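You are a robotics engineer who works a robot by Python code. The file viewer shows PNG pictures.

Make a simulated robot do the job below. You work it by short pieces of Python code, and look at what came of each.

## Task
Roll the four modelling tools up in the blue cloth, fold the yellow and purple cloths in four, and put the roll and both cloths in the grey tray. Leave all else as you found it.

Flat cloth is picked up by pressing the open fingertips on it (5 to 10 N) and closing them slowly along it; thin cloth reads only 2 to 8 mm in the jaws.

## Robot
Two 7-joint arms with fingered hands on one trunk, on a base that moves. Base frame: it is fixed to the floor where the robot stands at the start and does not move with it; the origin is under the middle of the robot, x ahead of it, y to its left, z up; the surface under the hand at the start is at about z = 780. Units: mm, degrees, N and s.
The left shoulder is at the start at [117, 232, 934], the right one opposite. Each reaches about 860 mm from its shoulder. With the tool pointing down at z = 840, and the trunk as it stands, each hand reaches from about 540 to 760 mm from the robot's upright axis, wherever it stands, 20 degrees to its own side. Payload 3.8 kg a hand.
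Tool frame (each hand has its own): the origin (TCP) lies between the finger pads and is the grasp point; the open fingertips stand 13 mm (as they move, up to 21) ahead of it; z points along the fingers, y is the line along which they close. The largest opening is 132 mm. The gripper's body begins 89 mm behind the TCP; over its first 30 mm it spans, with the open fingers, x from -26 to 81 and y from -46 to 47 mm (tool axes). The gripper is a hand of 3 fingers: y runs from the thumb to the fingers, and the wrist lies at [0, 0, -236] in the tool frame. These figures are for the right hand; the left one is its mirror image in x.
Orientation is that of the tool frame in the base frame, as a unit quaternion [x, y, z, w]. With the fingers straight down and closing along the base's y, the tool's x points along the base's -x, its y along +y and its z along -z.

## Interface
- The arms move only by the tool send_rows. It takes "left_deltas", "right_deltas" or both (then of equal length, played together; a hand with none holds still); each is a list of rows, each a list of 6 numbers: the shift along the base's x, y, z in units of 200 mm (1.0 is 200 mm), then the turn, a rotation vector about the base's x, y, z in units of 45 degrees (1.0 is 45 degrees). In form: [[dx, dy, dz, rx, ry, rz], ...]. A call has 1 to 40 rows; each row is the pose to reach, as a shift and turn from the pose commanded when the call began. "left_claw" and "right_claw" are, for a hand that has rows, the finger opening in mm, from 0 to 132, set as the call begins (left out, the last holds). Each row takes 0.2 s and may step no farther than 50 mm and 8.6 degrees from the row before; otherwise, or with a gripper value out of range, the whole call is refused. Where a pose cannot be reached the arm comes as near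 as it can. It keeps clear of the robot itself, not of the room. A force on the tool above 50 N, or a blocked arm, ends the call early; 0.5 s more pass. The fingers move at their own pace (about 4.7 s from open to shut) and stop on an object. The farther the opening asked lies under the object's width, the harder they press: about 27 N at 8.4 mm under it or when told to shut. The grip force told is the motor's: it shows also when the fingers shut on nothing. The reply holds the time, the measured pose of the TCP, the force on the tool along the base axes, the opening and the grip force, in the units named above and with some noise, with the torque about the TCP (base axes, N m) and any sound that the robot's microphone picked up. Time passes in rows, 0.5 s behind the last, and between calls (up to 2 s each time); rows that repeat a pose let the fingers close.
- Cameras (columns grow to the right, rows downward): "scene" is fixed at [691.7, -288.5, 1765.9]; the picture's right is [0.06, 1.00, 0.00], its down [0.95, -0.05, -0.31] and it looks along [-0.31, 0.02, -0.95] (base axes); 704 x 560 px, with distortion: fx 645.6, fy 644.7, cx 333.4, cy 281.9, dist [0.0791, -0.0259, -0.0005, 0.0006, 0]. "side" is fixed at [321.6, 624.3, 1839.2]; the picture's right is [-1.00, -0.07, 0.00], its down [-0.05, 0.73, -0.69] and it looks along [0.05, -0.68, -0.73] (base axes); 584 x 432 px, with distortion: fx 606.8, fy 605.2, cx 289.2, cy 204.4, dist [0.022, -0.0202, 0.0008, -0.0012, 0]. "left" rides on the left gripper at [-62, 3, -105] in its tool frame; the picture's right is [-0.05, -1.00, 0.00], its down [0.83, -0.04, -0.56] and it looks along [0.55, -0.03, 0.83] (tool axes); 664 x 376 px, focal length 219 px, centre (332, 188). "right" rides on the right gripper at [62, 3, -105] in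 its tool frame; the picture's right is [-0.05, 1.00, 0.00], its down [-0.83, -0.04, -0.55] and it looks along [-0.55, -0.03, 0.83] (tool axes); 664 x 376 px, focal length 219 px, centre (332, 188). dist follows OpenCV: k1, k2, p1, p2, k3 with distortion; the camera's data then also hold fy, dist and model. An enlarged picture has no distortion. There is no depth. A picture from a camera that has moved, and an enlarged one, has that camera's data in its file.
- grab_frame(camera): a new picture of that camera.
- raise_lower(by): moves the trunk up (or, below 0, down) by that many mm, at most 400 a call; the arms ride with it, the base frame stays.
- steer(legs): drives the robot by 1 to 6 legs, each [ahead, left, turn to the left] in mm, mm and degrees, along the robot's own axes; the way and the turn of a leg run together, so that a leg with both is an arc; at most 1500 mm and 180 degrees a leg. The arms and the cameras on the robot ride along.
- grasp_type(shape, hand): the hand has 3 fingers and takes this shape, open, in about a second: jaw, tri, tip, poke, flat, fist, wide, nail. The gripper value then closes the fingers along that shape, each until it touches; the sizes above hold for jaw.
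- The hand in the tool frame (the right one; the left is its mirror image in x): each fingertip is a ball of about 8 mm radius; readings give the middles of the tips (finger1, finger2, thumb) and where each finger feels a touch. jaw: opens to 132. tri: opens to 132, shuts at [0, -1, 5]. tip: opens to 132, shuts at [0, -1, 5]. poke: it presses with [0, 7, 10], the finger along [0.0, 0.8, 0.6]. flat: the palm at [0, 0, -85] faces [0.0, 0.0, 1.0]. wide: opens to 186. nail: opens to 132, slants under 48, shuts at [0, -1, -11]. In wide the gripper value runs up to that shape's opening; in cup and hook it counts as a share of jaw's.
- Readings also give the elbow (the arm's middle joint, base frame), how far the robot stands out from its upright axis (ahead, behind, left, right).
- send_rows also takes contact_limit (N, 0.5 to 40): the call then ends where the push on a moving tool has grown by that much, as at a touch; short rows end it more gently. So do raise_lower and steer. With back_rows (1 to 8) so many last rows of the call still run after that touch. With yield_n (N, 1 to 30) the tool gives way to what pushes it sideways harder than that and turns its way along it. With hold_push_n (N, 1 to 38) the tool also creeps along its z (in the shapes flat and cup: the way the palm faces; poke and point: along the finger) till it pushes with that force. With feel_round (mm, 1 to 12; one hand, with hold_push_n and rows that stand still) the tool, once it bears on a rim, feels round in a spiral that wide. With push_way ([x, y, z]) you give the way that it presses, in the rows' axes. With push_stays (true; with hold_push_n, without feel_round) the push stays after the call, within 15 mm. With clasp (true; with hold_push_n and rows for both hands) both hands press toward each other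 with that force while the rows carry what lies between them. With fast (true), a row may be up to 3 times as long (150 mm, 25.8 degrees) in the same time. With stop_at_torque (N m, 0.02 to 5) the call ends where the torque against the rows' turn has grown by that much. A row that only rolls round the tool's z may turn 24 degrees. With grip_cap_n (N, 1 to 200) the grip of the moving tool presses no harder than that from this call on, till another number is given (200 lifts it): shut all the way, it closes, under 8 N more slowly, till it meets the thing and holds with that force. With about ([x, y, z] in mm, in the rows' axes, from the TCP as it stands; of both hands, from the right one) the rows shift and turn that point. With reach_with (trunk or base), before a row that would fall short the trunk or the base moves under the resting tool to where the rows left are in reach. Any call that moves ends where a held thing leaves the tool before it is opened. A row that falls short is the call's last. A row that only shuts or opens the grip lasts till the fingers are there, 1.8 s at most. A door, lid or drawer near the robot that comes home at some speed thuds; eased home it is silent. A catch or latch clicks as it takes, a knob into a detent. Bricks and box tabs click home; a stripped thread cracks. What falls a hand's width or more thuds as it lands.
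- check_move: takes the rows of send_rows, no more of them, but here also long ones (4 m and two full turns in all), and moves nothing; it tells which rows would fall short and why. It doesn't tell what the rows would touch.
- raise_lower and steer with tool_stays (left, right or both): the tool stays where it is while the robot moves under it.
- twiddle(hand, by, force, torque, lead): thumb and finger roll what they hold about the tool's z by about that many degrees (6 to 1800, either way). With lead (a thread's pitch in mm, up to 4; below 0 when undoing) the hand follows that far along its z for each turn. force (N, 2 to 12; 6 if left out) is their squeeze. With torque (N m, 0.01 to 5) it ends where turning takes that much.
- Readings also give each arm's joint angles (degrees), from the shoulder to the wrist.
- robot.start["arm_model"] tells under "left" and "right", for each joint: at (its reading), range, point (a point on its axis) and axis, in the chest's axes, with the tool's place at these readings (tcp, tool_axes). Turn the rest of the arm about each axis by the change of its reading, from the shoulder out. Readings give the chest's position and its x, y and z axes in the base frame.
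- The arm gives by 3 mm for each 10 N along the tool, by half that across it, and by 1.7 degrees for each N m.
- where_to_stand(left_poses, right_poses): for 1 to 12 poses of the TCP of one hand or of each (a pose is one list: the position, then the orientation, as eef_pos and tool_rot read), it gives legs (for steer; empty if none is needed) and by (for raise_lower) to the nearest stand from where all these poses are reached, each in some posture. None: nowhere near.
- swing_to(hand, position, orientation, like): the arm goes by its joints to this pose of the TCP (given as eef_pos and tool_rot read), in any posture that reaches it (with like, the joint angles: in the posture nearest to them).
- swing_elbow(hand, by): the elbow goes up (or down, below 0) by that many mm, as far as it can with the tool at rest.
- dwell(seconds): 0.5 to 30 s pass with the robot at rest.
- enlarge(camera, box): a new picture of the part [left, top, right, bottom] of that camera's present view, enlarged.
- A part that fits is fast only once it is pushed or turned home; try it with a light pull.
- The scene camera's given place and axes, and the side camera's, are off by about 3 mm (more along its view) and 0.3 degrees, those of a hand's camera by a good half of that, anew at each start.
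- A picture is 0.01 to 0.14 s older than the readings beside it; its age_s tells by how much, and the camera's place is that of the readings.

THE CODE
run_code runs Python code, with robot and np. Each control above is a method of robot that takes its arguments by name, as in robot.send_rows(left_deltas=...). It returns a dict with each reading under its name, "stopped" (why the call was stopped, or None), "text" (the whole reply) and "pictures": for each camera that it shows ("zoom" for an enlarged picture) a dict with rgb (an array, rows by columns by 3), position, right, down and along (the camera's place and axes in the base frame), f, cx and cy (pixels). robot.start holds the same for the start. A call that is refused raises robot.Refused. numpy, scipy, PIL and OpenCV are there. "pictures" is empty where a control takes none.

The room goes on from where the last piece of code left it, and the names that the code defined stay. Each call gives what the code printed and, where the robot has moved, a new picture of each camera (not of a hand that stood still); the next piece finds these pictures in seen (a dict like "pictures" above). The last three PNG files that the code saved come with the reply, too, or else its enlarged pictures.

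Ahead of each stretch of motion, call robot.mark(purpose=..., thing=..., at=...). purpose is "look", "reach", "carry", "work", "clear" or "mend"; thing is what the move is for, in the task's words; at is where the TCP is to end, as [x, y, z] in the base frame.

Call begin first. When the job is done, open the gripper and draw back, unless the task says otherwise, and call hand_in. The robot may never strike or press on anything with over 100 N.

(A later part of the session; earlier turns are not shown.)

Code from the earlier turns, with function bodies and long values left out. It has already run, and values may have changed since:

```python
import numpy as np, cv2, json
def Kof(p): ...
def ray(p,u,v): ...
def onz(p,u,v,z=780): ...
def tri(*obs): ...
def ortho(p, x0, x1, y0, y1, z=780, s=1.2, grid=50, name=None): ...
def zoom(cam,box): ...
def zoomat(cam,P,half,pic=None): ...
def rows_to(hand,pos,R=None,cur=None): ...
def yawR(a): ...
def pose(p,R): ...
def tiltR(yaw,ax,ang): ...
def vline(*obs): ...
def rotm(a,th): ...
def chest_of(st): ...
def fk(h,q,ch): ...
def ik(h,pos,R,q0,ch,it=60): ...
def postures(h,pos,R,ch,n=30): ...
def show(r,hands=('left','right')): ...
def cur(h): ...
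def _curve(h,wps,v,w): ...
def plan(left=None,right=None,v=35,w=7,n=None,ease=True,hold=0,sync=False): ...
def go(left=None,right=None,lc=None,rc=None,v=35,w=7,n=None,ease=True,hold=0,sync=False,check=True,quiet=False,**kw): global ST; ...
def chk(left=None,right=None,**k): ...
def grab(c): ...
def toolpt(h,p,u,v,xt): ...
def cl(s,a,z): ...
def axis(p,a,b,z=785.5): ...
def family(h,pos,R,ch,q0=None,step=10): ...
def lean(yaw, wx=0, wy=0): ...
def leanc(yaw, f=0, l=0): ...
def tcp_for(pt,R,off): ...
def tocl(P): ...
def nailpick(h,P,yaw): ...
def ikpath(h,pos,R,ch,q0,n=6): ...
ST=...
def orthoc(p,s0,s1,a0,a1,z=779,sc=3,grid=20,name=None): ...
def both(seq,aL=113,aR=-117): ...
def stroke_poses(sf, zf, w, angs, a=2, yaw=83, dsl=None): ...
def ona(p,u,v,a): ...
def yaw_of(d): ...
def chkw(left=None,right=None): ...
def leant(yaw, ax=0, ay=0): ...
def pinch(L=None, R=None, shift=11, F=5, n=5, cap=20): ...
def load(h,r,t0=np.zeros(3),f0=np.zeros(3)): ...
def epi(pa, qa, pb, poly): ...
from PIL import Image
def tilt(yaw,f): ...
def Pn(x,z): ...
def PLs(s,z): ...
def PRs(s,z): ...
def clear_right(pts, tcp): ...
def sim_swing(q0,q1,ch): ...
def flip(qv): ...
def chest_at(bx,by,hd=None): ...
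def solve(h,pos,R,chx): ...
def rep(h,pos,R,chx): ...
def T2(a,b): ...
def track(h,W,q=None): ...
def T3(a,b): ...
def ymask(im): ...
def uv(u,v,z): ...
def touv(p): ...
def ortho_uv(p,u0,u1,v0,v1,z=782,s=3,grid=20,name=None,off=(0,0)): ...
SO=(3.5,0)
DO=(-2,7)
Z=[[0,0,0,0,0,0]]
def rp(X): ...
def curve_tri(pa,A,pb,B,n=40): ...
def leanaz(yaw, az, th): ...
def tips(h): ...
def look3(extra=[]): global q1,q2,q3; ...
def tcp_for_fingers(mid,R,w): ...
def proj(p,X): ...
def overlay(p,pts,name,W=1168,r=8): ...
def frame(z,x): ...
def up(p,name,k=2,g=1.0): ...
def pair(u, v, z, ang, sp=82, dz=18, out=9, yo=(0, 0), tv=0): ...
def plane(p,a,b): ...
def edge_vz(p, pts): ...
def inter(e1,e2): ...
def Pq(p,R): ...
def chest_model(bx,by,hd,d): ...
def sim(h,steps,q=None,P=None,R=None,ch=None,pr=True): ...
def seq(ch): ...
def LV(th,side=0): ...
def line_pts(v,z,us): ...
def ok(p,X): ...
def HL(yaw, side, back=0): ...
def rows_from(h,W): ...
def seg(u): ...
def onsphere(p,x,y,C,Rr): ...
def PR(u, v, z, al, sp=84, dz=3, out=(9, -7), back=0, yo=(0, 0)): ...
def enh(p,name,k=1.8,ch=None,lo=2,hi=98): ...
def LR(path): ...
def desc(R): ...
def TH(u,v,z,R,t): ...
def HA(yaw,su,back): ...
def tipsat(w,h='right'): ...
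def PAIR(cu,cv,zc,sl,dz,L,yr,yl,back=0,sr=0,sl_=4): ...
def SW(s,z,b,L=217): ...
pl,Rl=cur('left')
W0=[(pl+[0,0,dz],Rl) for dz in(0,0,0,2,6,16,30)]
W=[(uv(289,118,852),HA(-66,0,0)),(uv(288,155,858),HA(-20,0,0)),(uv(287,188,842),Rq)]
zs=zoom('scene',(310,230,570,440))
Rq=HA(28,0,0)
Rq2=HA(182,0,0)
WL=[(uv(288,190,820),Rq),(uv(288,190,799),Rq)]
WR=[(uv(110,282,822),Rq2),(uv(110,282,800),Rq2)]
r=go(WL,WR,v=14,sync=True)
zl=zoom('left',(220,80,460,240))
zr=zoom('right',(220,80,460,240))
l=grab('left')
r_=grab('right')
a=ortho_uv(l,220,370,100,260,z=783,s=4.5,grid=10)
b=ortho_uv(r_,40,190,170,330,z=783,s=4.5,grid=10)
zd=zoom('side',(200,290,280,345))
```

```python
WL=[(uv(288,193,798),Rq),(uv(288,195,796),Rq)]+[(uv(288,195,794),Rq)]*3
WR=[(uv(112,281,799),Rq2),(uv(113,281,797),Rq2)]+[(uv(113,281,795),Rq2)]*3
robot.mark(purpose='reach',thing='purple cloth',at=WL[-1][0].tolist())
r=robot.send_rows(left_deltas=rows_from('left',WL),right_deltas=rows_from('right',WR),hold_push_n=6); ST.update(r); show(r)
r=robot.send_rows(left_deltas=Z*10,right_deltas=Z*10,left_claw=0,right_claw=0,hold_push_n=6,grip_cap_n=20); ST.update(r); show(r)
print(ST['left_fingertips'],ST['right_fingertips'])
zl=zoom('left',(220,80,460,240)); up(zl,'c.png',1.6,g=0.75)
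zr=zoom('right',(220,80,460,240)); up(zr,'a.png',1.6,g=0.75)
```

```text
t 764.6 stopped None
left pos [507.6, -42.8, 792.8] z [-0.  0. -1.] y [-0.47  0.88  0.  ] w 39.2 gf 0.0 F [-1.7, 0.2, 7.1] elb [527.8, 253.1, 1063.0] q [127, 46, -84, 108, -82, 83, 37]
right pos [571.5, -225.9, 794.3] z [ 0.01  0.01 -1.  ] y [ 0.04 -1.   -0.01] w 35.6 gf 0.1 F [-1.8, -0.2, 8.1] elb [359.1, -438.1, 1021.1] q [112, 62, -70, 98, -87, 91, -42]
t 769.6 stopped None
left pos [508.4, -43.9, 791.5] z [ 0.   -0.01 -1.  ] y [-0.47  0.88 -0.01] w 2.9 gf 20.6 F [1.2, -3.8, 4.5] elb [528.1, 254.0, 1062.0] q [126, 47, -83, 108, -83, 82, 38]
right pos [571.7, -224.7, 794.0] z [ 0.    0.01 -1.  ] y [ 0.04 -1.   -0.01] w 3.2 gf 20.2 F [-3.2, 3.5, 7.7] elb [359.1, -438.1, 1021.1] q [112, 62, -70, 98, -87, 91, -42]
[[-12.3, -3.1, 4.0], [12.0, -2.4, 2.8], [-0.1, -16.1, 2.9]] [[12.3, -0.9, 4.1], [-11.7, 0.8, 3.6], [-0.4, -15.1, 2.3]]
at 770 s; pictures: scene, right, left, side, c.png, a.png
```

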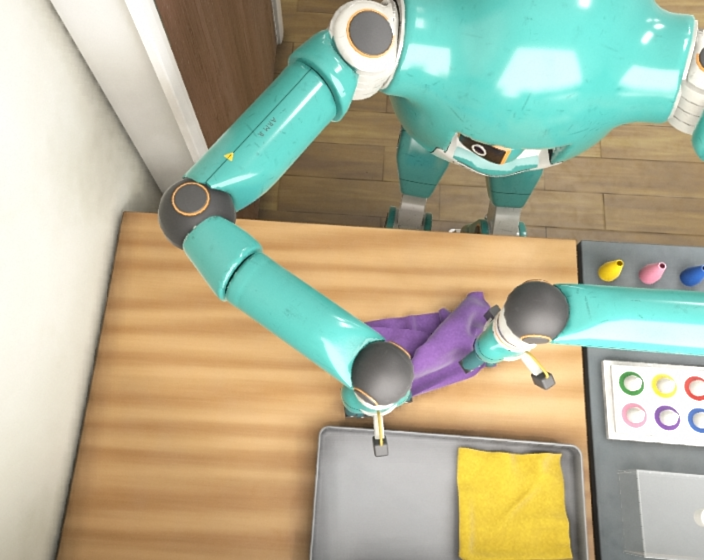

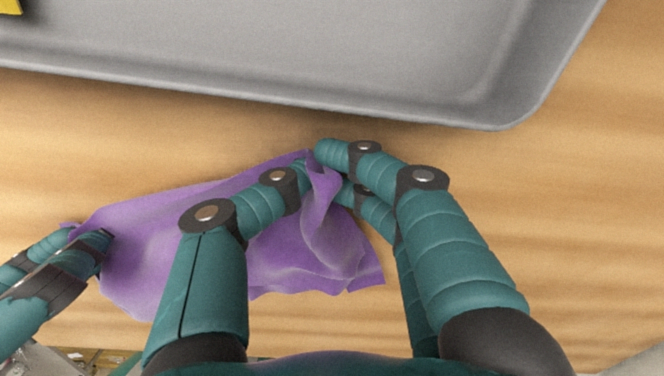

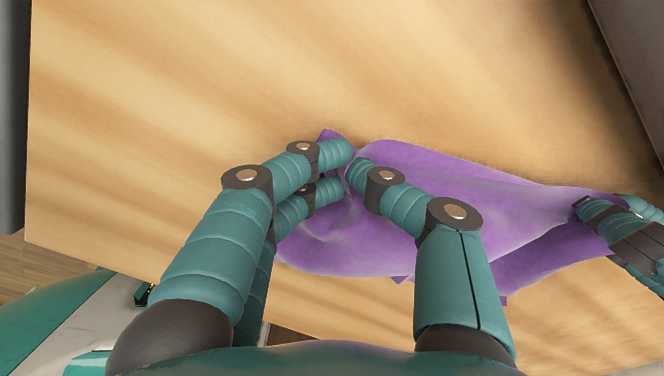

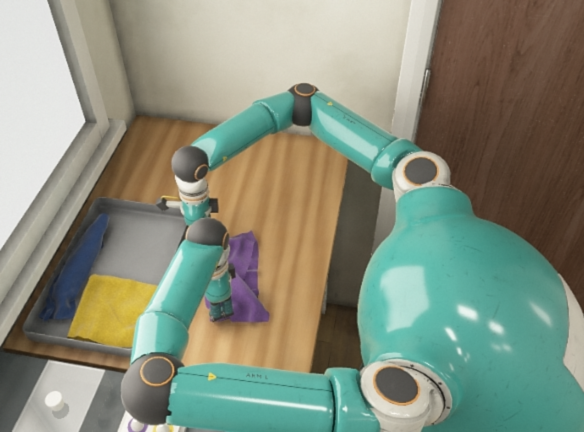

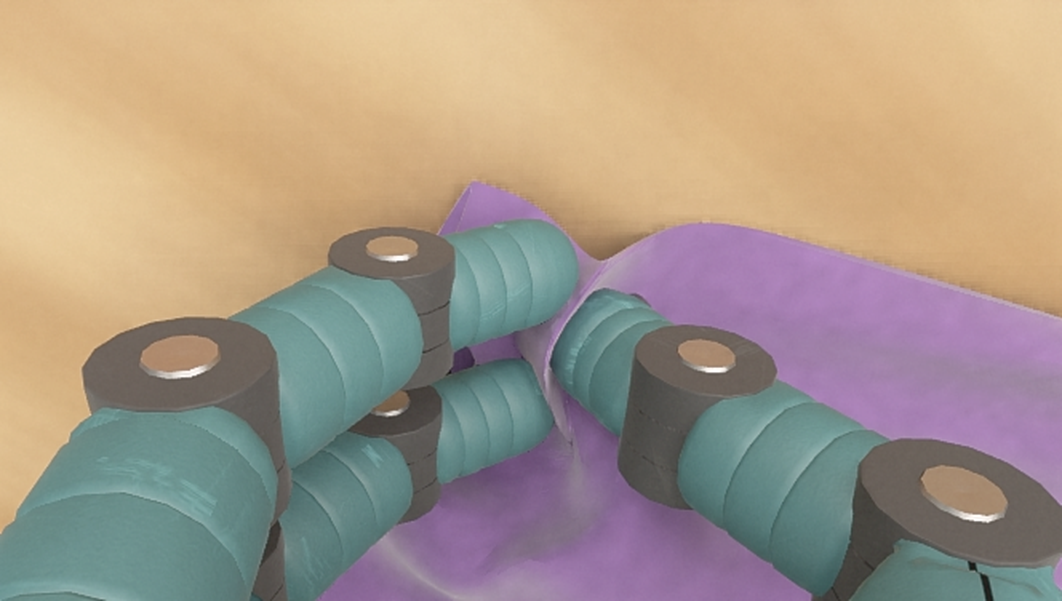

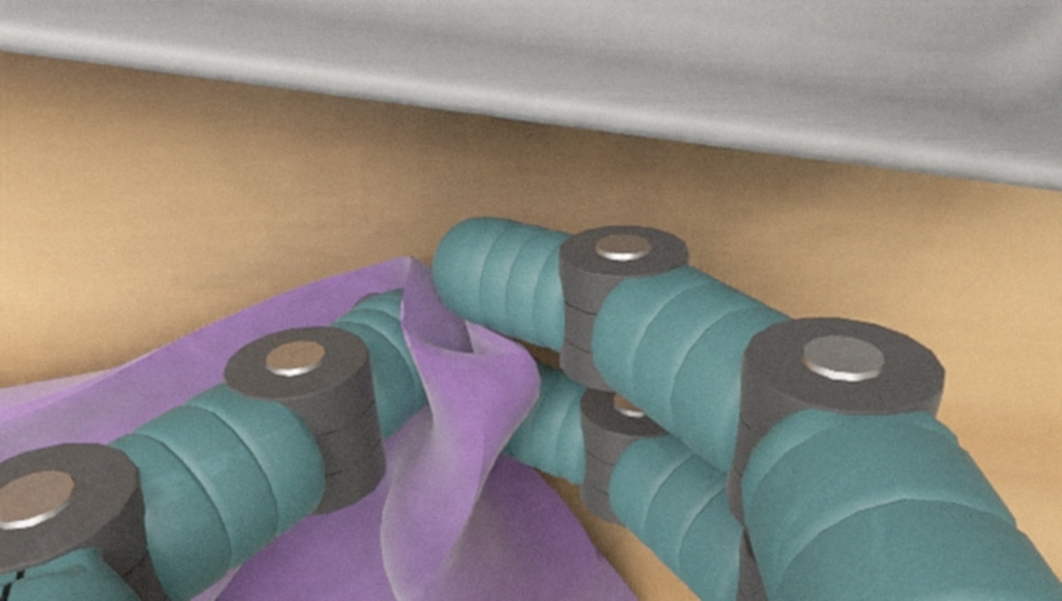

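```python
pl,Rl=cur('left'); pr,Rr=cur('right'); c=touv((pl+pr)/2); dd=touv(pl)-touv(pr); print(c,np.linalg.norm(dd),np.degrees(np.arctan2(-dd[1],dd[0])))
P=[PAIR(201,238,799,26.5,-2,188,182,28,0,0,0),PAIR(200,234,815,26,-1,180,184,26,0,0,0),PAIR(194,218,870,22,0,178,187,19,0,0,0),PAIR(184,190,935,16,0,178,186,10,-3,0,0),PAIR(171,145,958,13,0,178,185,6,-6,0,0),PAIR(157,86,958,12,0,178,185,5,-9,0,0)]
track('left',[x[0] for x in P]); track('right',[x[1] for x in P])
robot.mark(purpose='mend',thing='purple cloth',at=P[-1][1][0].tolist())
r=go([x[0] for x in P],[x[1] for x in P],v=16,w=5,sync=True,hold=3)
print(ST['left_fingertips'],ST['right_fingertips'])
zs=zoom('scene',(300,170,520,350)); up(zs,'b.png',1.4,g=0.85)
zd=zoom('side',(220,160,350,320)); up(zd,'a.png',1.8,g=0.75)
```

```text
[200.45155 238.0885 ] 191.48346327369896 26.36383242607333
l [509. -45. 798.] err 0.0 [127, 46, -83, 107, -82, 83, 37] elb [ 527.  252. 1065.] 
l [507. -49. 814.] err 0.0 [129, 46, -82, 107, -80, 85, 35] elb [ 525.  248. 1074.] 
l [496. -52. 870.] err 0.0 [133, 46, -78, 106, -74, 89, 29] elb [ 519.  246. 1101.] 
l [476. -57. 935.] err 0.0 [138, 46, -73, 102, -66, 96, 20] elb [ 510.  237. 1128.] 
l [435. -64. 958.] err 0.0 [140, 43, -70, 103, -60, 97, 21] elb [ 505.  224. 1140.] 
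l [376. -70. 958.] err 0.0 [142, 41, -68, 108, -55, 94, 28] elb [ 502.  207. 1145.] 
r [ 571. -222.  800.] err 0.0 [113, 62, -70, 98, -87, 92, -41] elb [ 361. -435. 1024.] clr 165
r [ 565. -219.  816.] err 0.0 [114, 62, -69, 99, -85, 94, -42] elb [ 359. -436. 1031.] clr 164
r [ 542. -224.  870.] err 0.0 [119, 66, -66, 103, -80, 99, -43] elb [ 347. -445. 1057.] clr 154
r [ 504. -233.  935.] err 0.0 [124, 70, -63, 104, -71, 106, -40] elb [ 330. -453. 1086.] clr 143
r [ 453. -241.  958.] err 0.0 [126, 75, -60, 111, -62, 109, -35] elb [ 306. -469. 1098.] clr 122
r [ 391. -247.  958.] err 0.0 [125, 82, -58, 121, -54, 108, -31] elb [ 271. -490. 1102.] clr 93
t 774.1 stopped None
left pos [375.6, -69.2, 954.7] z [-0.16  0.03 -0.99] y [-0.08  1.    0.04] w 1.8 gf 19.4 F [-0.2, -0.4, -0.7] elb [502.9, 207.0, 1144.1] q [142, 40, -69, 108, -55, 94, 29]
right pos [391.6, -250.0, 954.6] z [-0.15  0.01 -0.99] y [ 0.08 -1.   -0.02] w 2.5 gf 19.8 F [-0.3, 0.6, -0.5] elb [267.0, -491.1, 1107.1] q [128, 83, -62, 121, -55, 107, -31]
  >> ["left joints allow a turn about the tool's z of: [210.0, -160.0]", "right joints allow a turn about the tool's z of: [210.0, -140.0]", 'stops so far: 2']
[[-11.9, -1.6, 3.7], [12.0, -2.4, 2.8], [-0.4, -14.9, 3.3]] [[11.8, -1.5, 3.6], [-11.7, 0.8, 3.6], [-0.2, -14.2, 2.3]]
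at 774 s; pictures: scene, right, left, side, b.png, a.png
```

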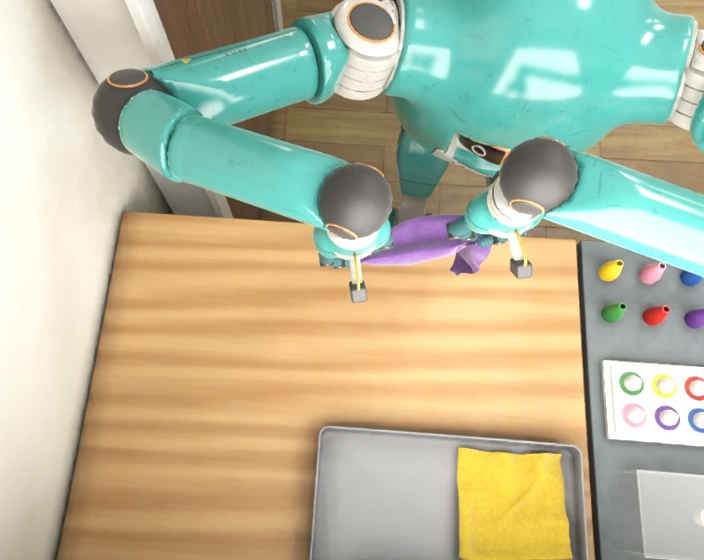

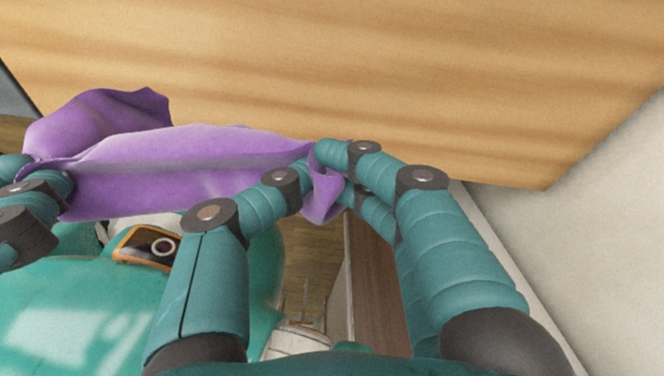

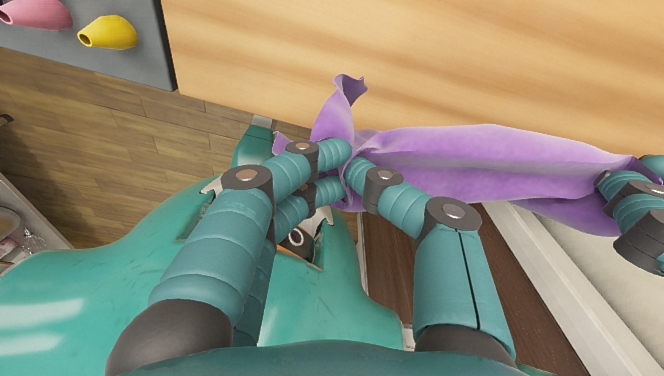

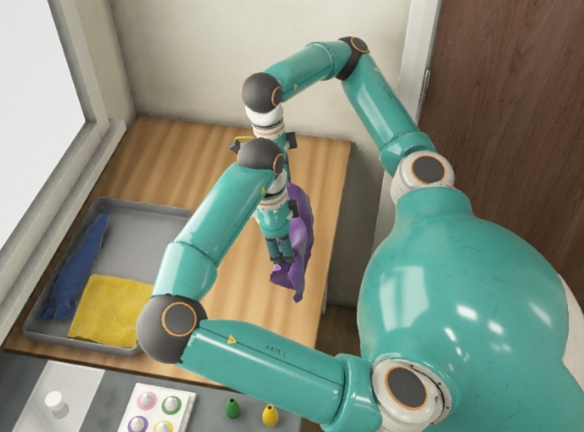

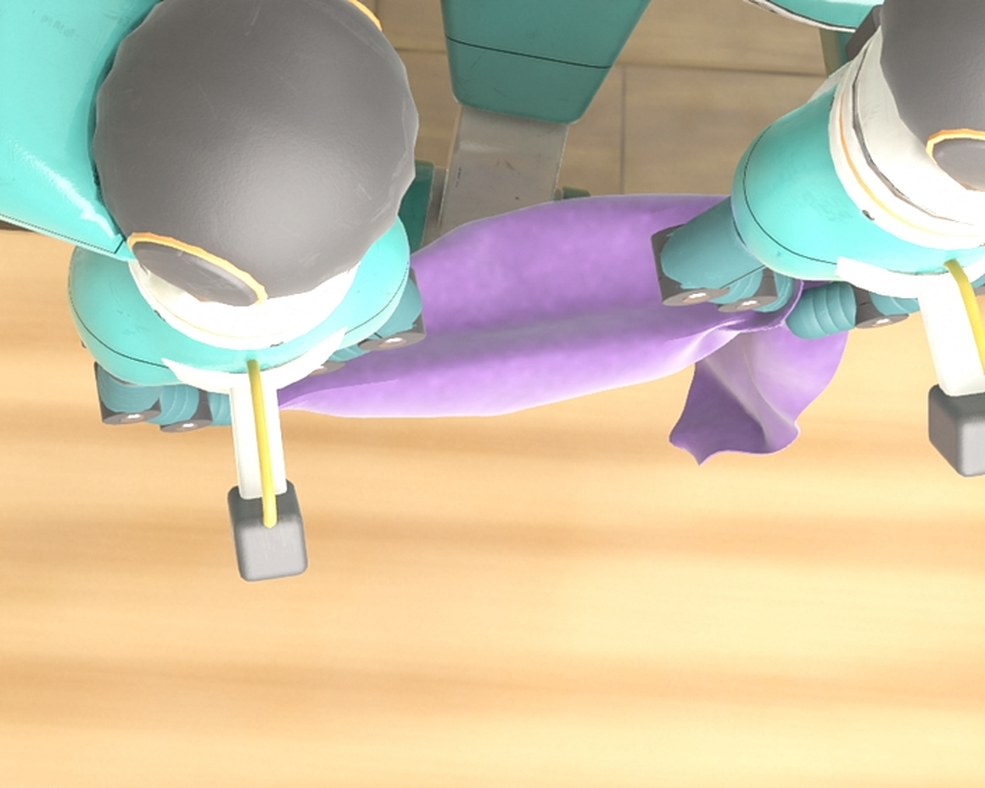

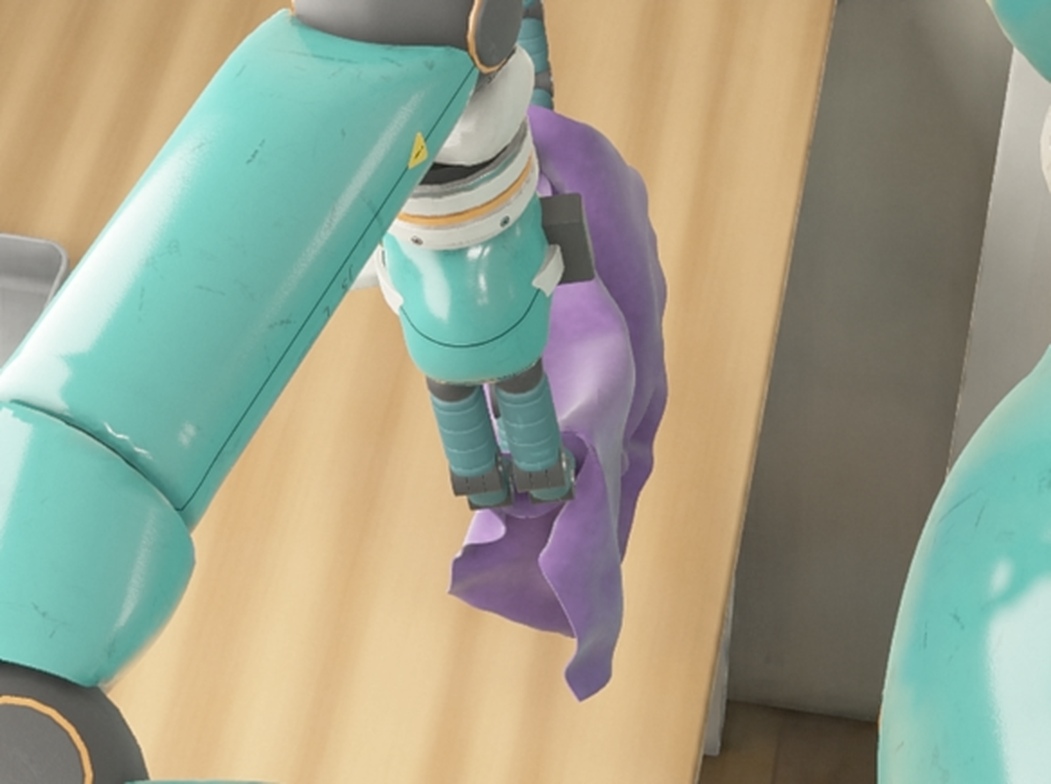

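```python
zl=zoom('left',(250,55,410,190)); up(zl,'c.png',1.7,g=0.9)
zs=zoom('scene',(430,225,510,290)); up(zs,'b.png',1.4,g=1.0)
zd=zoom('side',(260,250,325,310)); up(zd,'a.png',1.8,g=0.7)
```

```text
at 774 s; pictures: c.png, b.png, a.png
```

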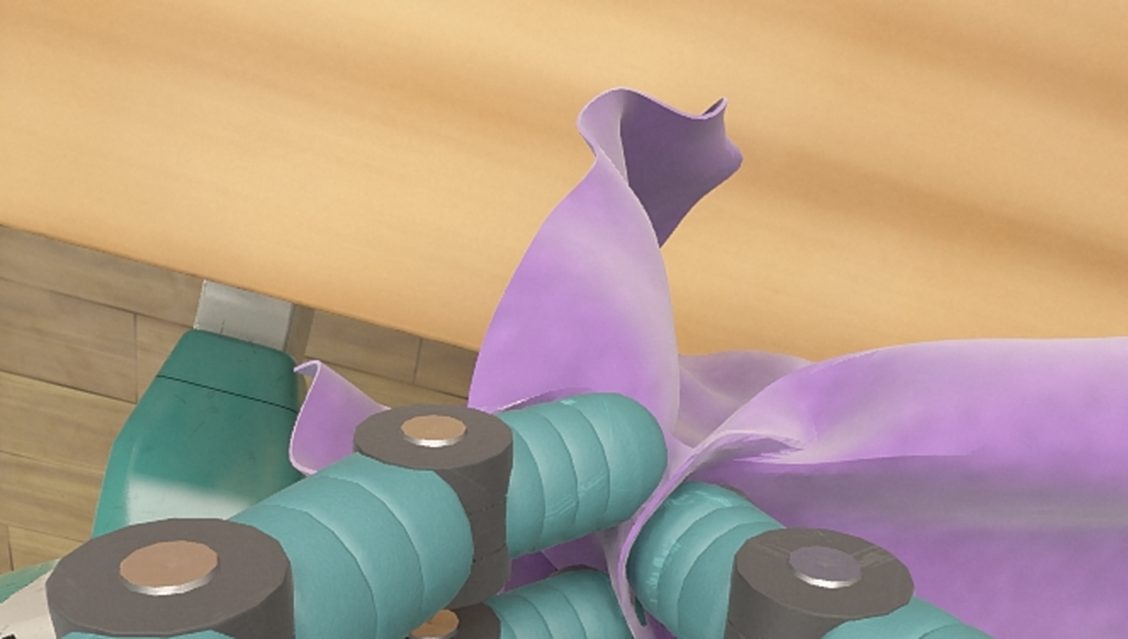

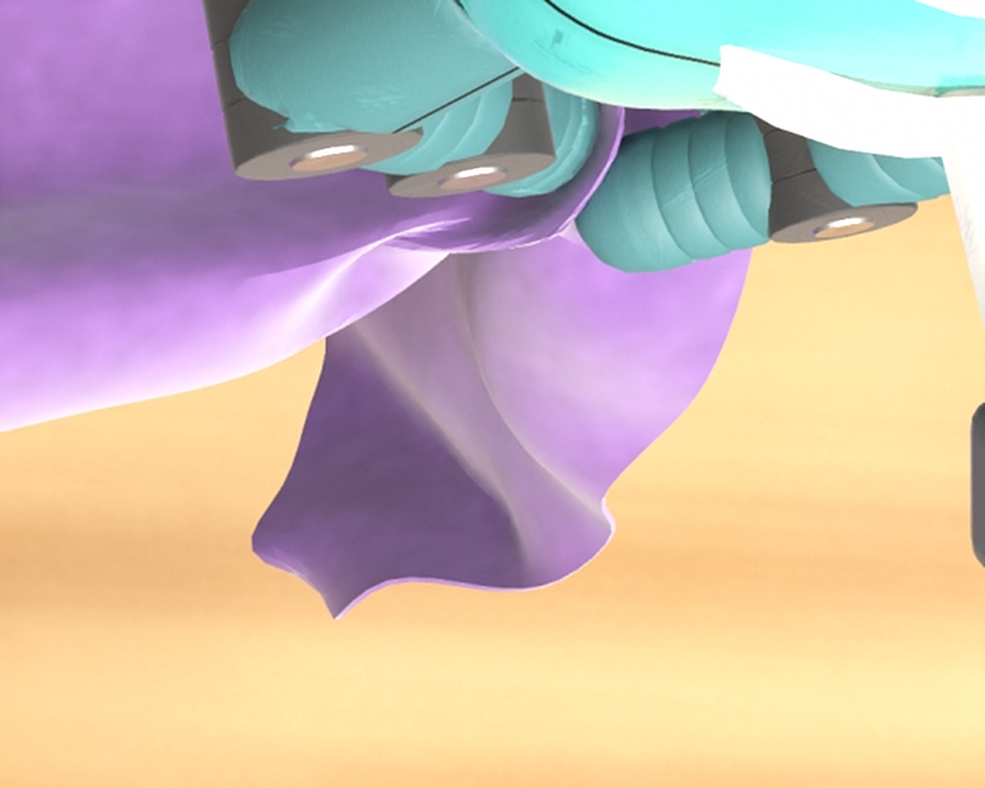

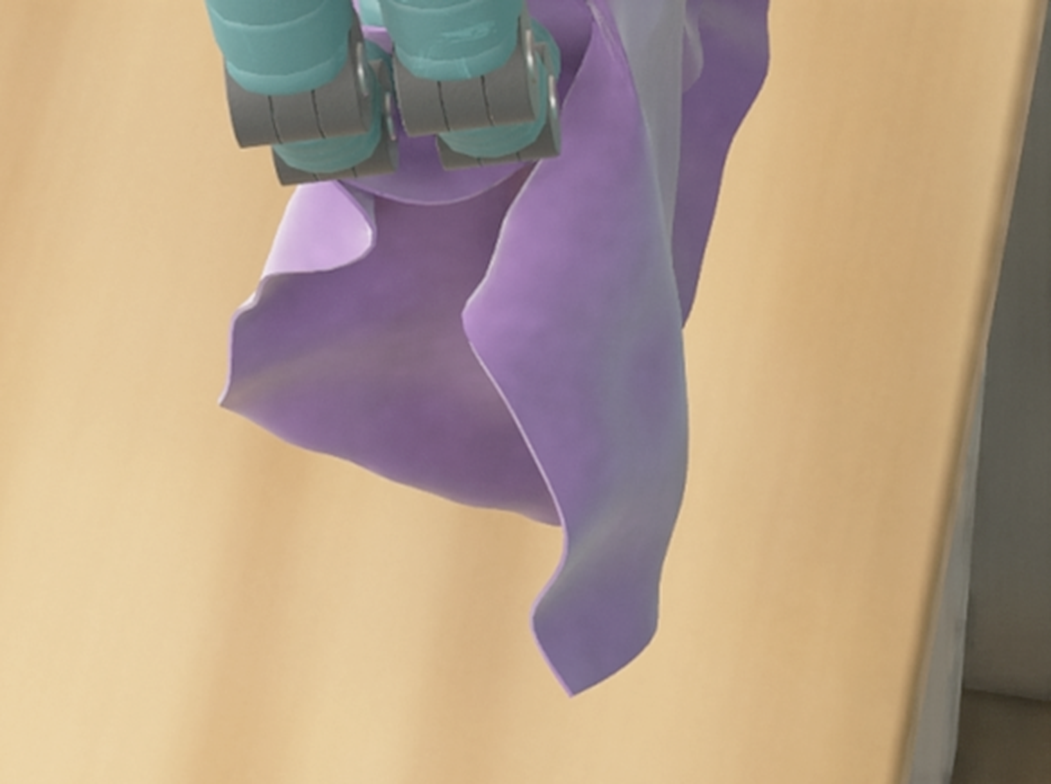

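```python
def cc(z,o): z=dict(z); z['position']=np.array(z['position'])+[o[0],o[1],0]; return z
zs_c=cc(zs,SO); zd_c=cc(zd,DO)
print('L1 kink',rp(tri((zs_c,335/1.4,617/1.4),(zl,724/1.7,98/1.7))))
print('L1 corner',rp(tri((zs_c,253/1.4,540/1.4),(zl,742/1.7,160/1.7))), rp(tri((zs_c,253/1.4,540/1.4),(zd_c,222/1.8,404/1.8))),rp(tri((zs_c,335/1.4,617/1.4),(zd_c,222/1.8,404/1.8))))
print('L1 bend',rp(tri((zs_c,612/1.4,525/1.4),(zl,580/1.7,120/1.7))))
print('L2 corner',rp(tri((zd_c,572/1.8,695/1.8),(zl,297/1.7,370/1.7))))
print(touv(cur('left')[0]),touv(cur('right')[0]))
```

```text
L1 kink ([229.0, 94.0], np.float64(853.0), [0.2, 0.2])
L1 corner ([220.0, 82.0], np.float64(844.0), [0.4, 0.4]) ([225.0, 93.0], np.float64(848.2), [10.5, 10.5]) ([231.0, 97.0], np.float64(851.3), [4.0, 4.0])
L1 bend ([253.0, 96.0], np.float64(897.1), [0.3, 0.3])
L2 corner ([293.0, 35.0], np.float64(877.4), [0.5, 0.5])
[244.8034  66.9468] [ 67.4178 105.0572]
at 774 s; pictures: none, as the robot has not moved
```

```python
d=np.array([np.sin(np.radians(12)),np.cos(np.radians(12))])
def SW(s,du,z,b,yl,L=179): return PAIR(157+d[0]*s+du,86+d[1]*s,z,12,0,L,185,yl,b,0,0)
LAY=[SW(*x) for x in[(0,18,945,-6,12),(6,32,930,-3,20),(22,28,915,0,24),(55,14,901,3,24),(90,2,886,6,22),(125,-6,865,8,18),(152,-9,840,8,12),(172,-10,817,6,8),(182,-10,804,4,6)]]
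print(chkw([x[0] for x in LAY],[x[1] for x in LAY]))
robot.mark(purpose='mend',thing='purple cloth',at=LAY[-1][1][0].tolist())
r=go([x[0] for x in LAY],[x[1] for x in LAY],v=14,w=5,sync=True)
print(ST['left_fingertips'],ST['right_fingertips'])
zs=zoom('scene',(310,230,570,440)); ortho_uv(zs,20,370,40,330,z=783,s=3,grid=20,name='b.png',off=SO)
zd=zoom('side',(170,190,340,340)); up(zd,'a.png',1.6,g=0.8)
l=grab('left'); r_=grab('right')
a=ortho_uv(l,20,370,60,320,z=783,s=2.6,grid=20); b=ortho_uv(r_,20,370,60,320,z=783,s=2.6,grid=20)
Image.fromarray(np.vstack([a,b])).save('c.png')
```

```text
every row is in reach
True
t 778.6 stopped None
left pos [556.1, -64.0, 804.1] z [ 0.07 -0.01 -1.  ] y [-0.1   0.99 -0.02] w 1.8 gf 19.9 F [-0.5, 0.0, -0.3] elb [527.1, 235.1, 1069.0] q [128, 44, -84, 99, -84, 83, 10]
right pos [570.9, -242.0, 803.4] z [ 0.07 -0.01 -1.  ] y [ 0.08 -1.    0.02] w 2.5 gf 19.6 F [-0.4, 0.2, -0.6] elb [344.1, -452.1, 1037.9] q [114, 67, -73, 102, -88, 88, -44]
  >> ["left joints allow a turn about the tool's z of: [180.0, -160.0]", "right joints allow a turn about the tool's z of: [210.0, -120.0]", 'stops so far: 2']
[[-11.9, -1.6, 3.7], [12.0, -2.4, 2.8], [-0.4, -14.9, 3.3]] [[11.8, -1.5, 3.6], [-11.7, 0.8, 3.6], [-0.2, -14.2, 2.3]]
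at 779 s; pictures: scene, right, left, side, b.png, a.png, c.png
```

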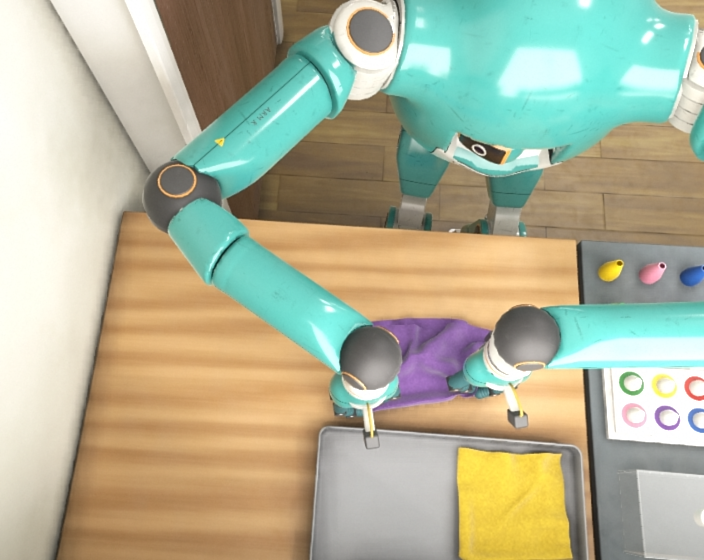

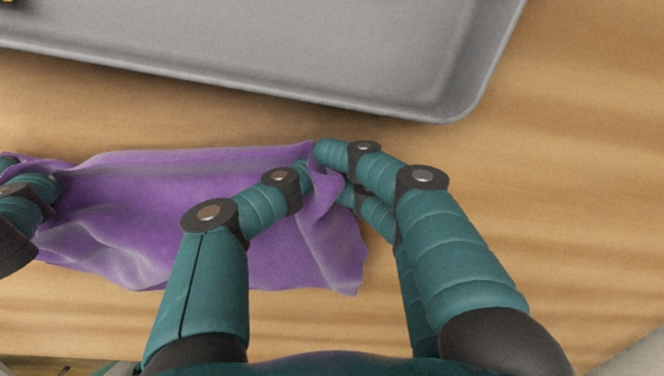

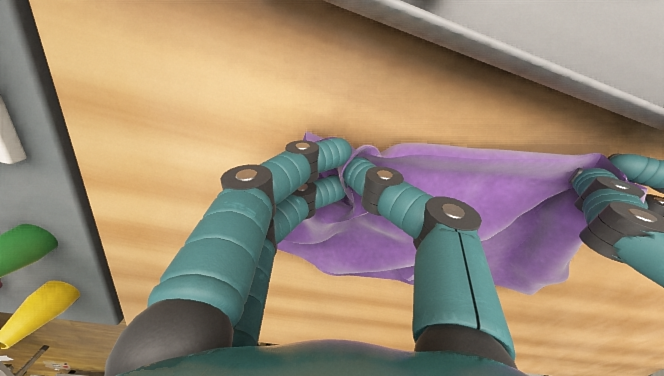

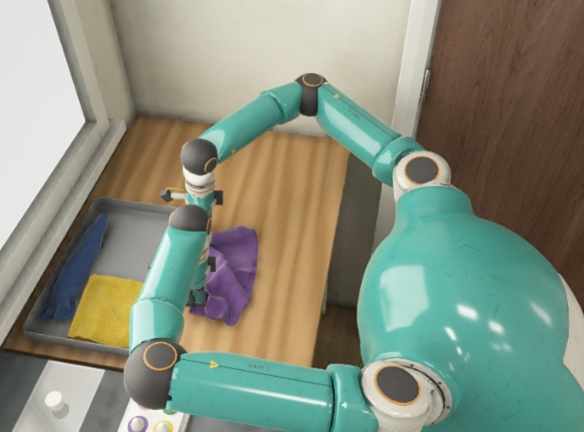

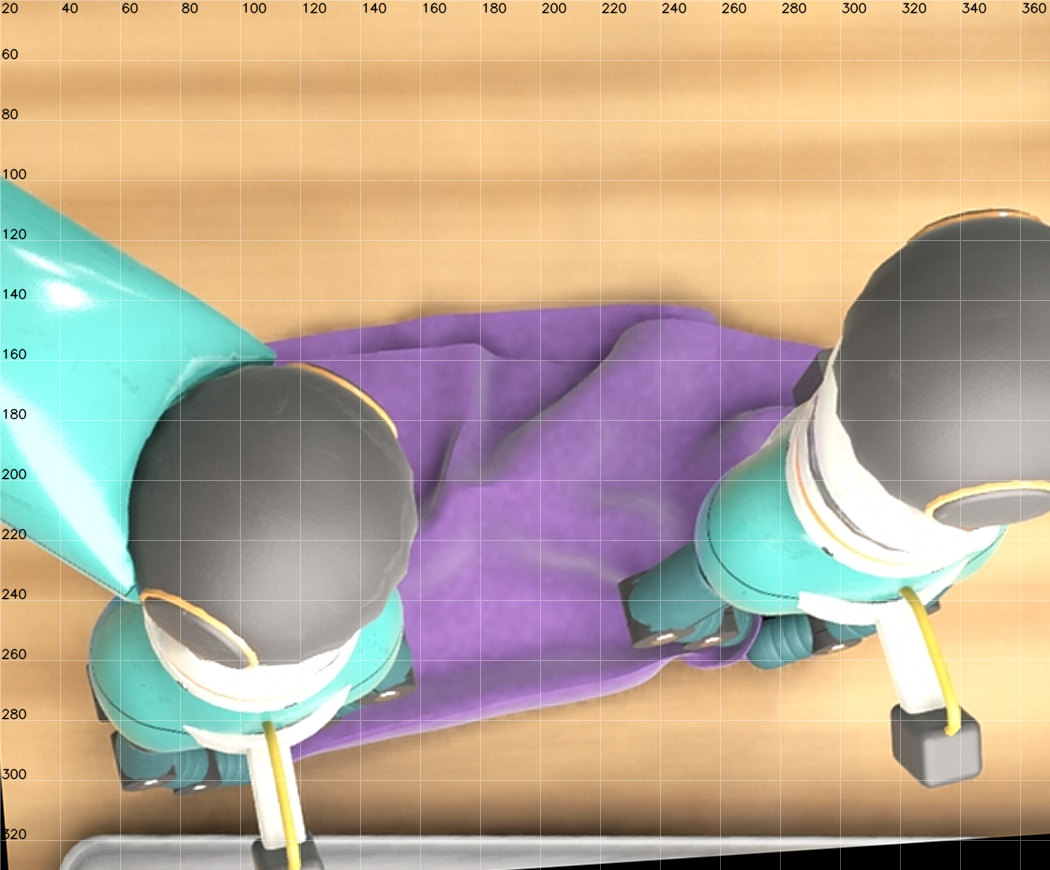

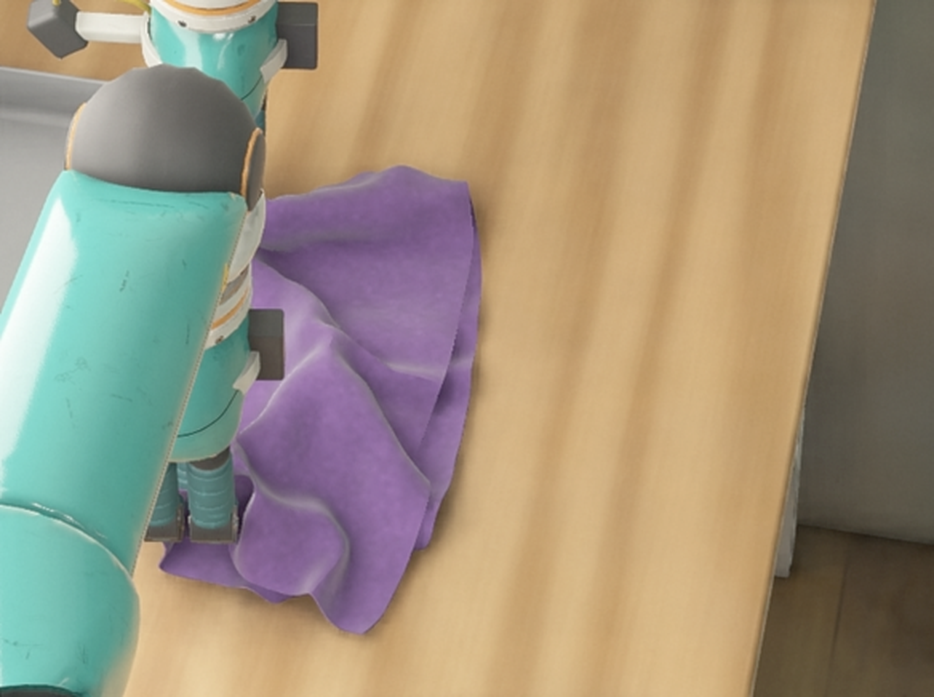

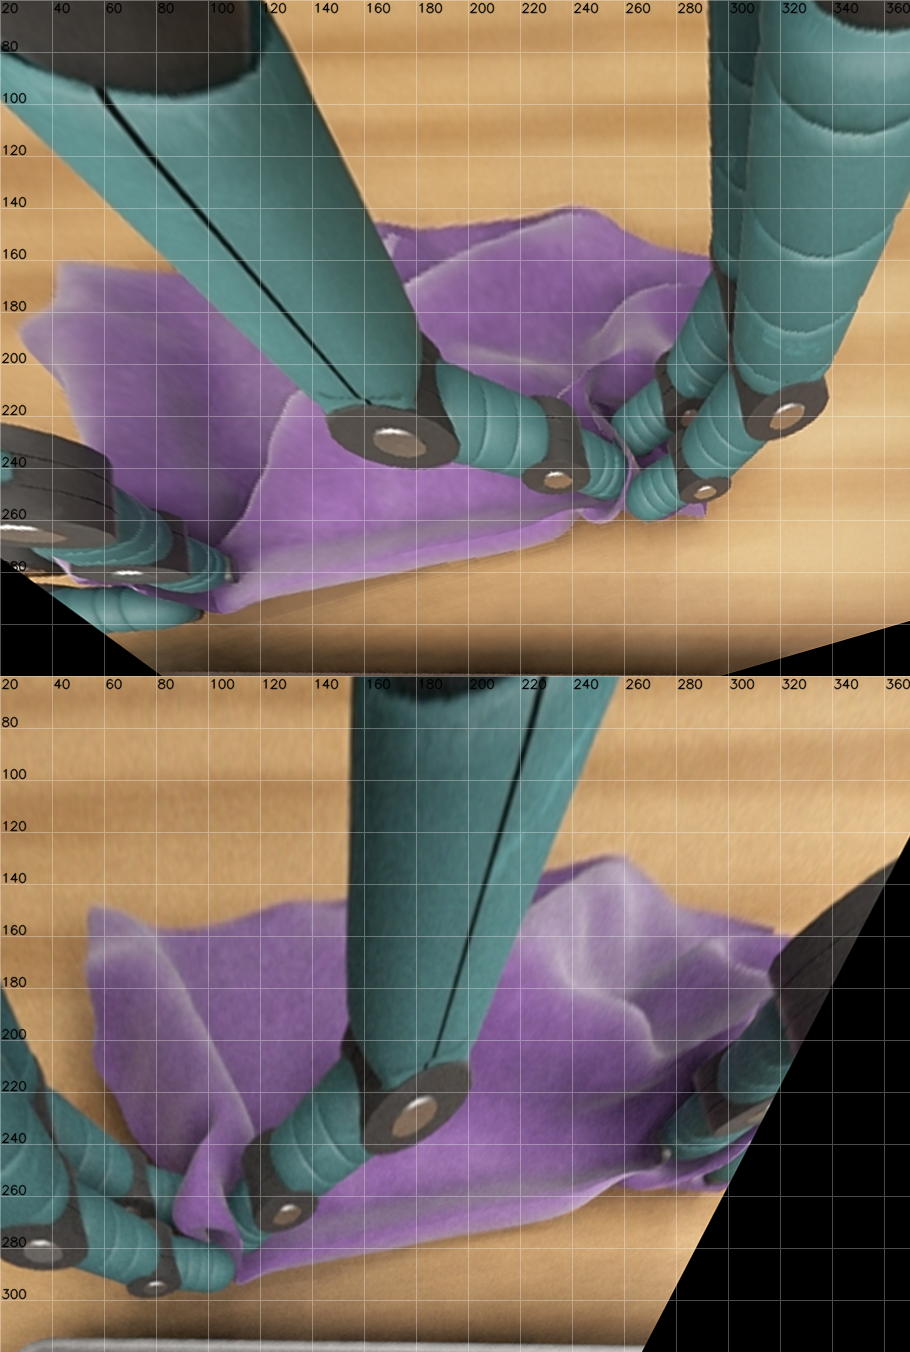

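```python
pl,Rl=cur('left'); pr,Rr=cur('right')
dz=(0,0,0,1,4,12,26)
robot.mark(purpose='clear',thing='purple cloth',at=(pr+[0,0,26]).tolist())
r=robot.send_rows(left_deltas=rows_from('left',[(pl+[0,0,z],Rl) for z in dz]),right_deltas=rows_from('right',[(pr+[0,0,z],Rr) for z in dz]),left_claw=40,right_claw=40); ST.update(r); show(r)
WR=[(uv(97,278,852),HA(176,0,3)),(uv(92,235,868),HA(125,0,0)),(uv(100,180,868),HA(70,0,0)),(uv(120,140,862),HA(25,0,0))]
WL=[(uv(272,246,852),HA(6,0,3)),(uv(276,262,866),HA(4,0,0)),(uv(278,276,870),HA(2,0,-3)),(uv(276,282,868),HA(0,0,-5))]
track('right',WR+[(uv(188,165,800),HA(5,0,7))]); track('left',WL+[(uv(187,260,800),HA(-3,0,-7))])
```

```text
t 781.2 stopped None
left pos [555.7, -64.0, 830.3] z [ 0.07 -0.01 -1.  ] y [-0.1   0.99 -0.02] w 39.2 gf 0.0 F [-0.4, 0.1, -0.5] elb [525.1, 237.1, 1082.0] q [130, 44, -82, 98, -82, 86, 9]
right pos [571.1, -241.4, 829.5] z [ 0.07 -0.01 -1.  ] y [ 0.08 -1.    0.01] w 40.0 gf 0.0 F [-0.3, 0.2, -0.7] elb [344.0, -450.1, 1048.1] q [117, 67, -72, 101, -86, 91, -44]
r [ 567. -242.  852.] err 0.0 [119, 67, -71, 101, -83, 93, -36] elb [ 343. -450. 1059.] clr 150
r [ 523. -242.  868.] err 0.0 [121, 72, -71, 108, -77, 95, 19] elb [ 324. -463. 1074.] clr 136
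r [ 470. -227.  868.] err 0.0 [124, 76, -74, 120, -74, 92, 82] elb [ 304. -475. 1088.] clr 118
r [ 433. -202.  862.] err 0.0 [128, 76, -76, 128, -73, 88, 135] elb [ 303. -472. 1098.] clr 120
r [ 466. -138.  800.] err 0.0 [125, 62, -83, 127, -89, 82, 168] elb [ 365. -422. 1074.] clr 173
l [556. -64. 852.] err 0.1 [132, 44, -81, 96, -79, 88, 7] elb [ 523.  235. 1091.] 
l [573. -62. 866.] err 0.1 [132, 44, -80, 90, -76, 91, 0] elb [ 522.  232. 1092.] 
l [587. -62. 870.] err 0.1 [132, 42, -80, 83, -74, 93, -7] elb [ 523.  225. 1089.] 
l [593. -65. 868.] err 0.0 [131, 41, -79, 79, -73, 94, -12] elb [ 523.  217. 1084.] 
l [ 560. -150.  800.] err 0.0 [128, 25, -82, 68, -75, 89, -12] elb [ 513.  135. 1045.]
at 781 s; pictures: scene, right, left, side
```

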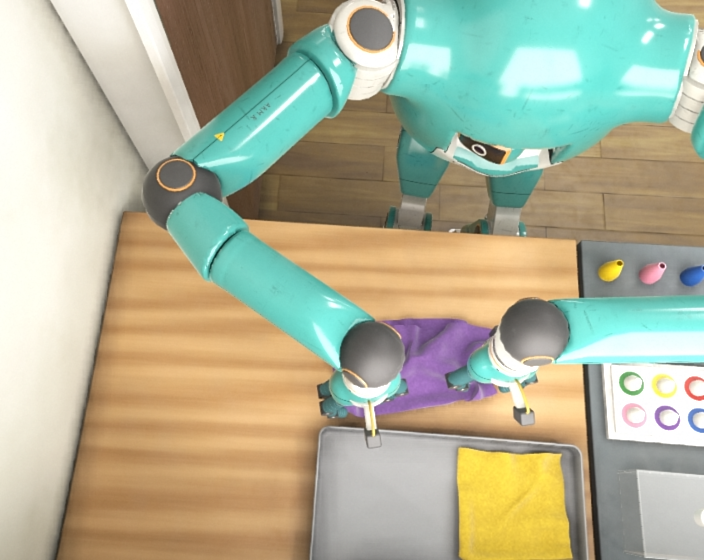

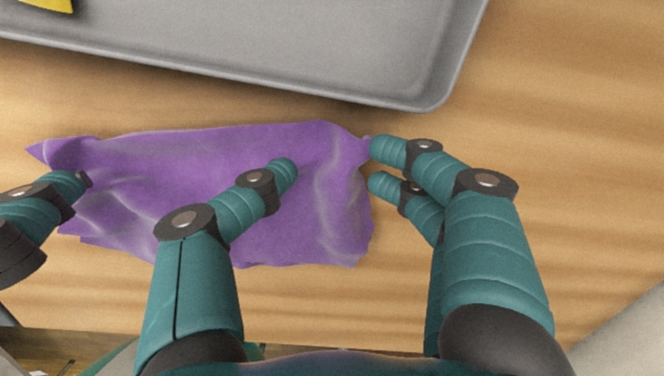

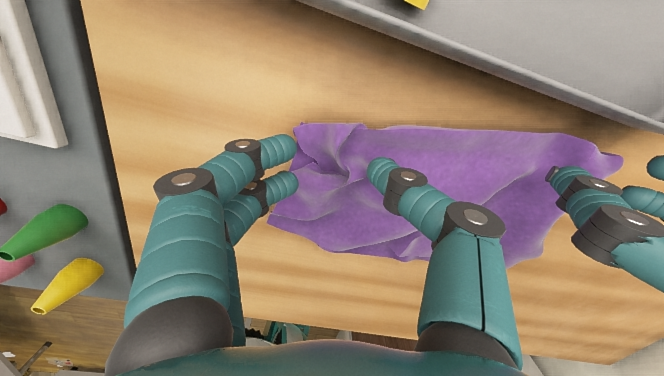

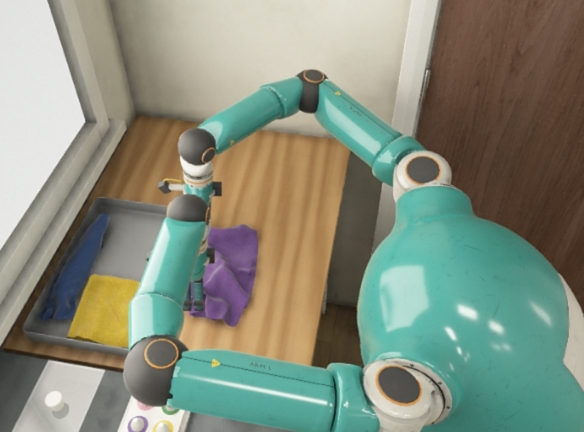

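```python
l=grab('left'); r_=grab('right')
a=ortho_uv(l,190,350,110,310,z=785,s=4.2,grid=20); b=ortho_uv(r_,20,180,110,310,z=785,s=4.2,grid=20)
Image.fromarray(np.hstack([b,a])).save('c.png')
zl=zoom('left',(240,100,460,290)); up(zl,'a.png',1.6,g=0.75)
zr=zoom('right',(220,100,440,290)); up(zr,'b.png',1.6,g=0.75)
print(chkw(None,WR+[(uv(188,165,800),HA(-2,0,7)),(uv(188,142,800),HA(-2,0,7))]))
```

```text
right hand would fall short: row 5, 6 (row 5: joint 7 at its end (1 is at the shoulder); short by 4.0 mm and 13.0 degrees; another posture of the arm reaches the last pose; with reach_with the robot looks for a place from which th
False
at 781 s; pictures: scene, side, c.png, a.png, b.png
```

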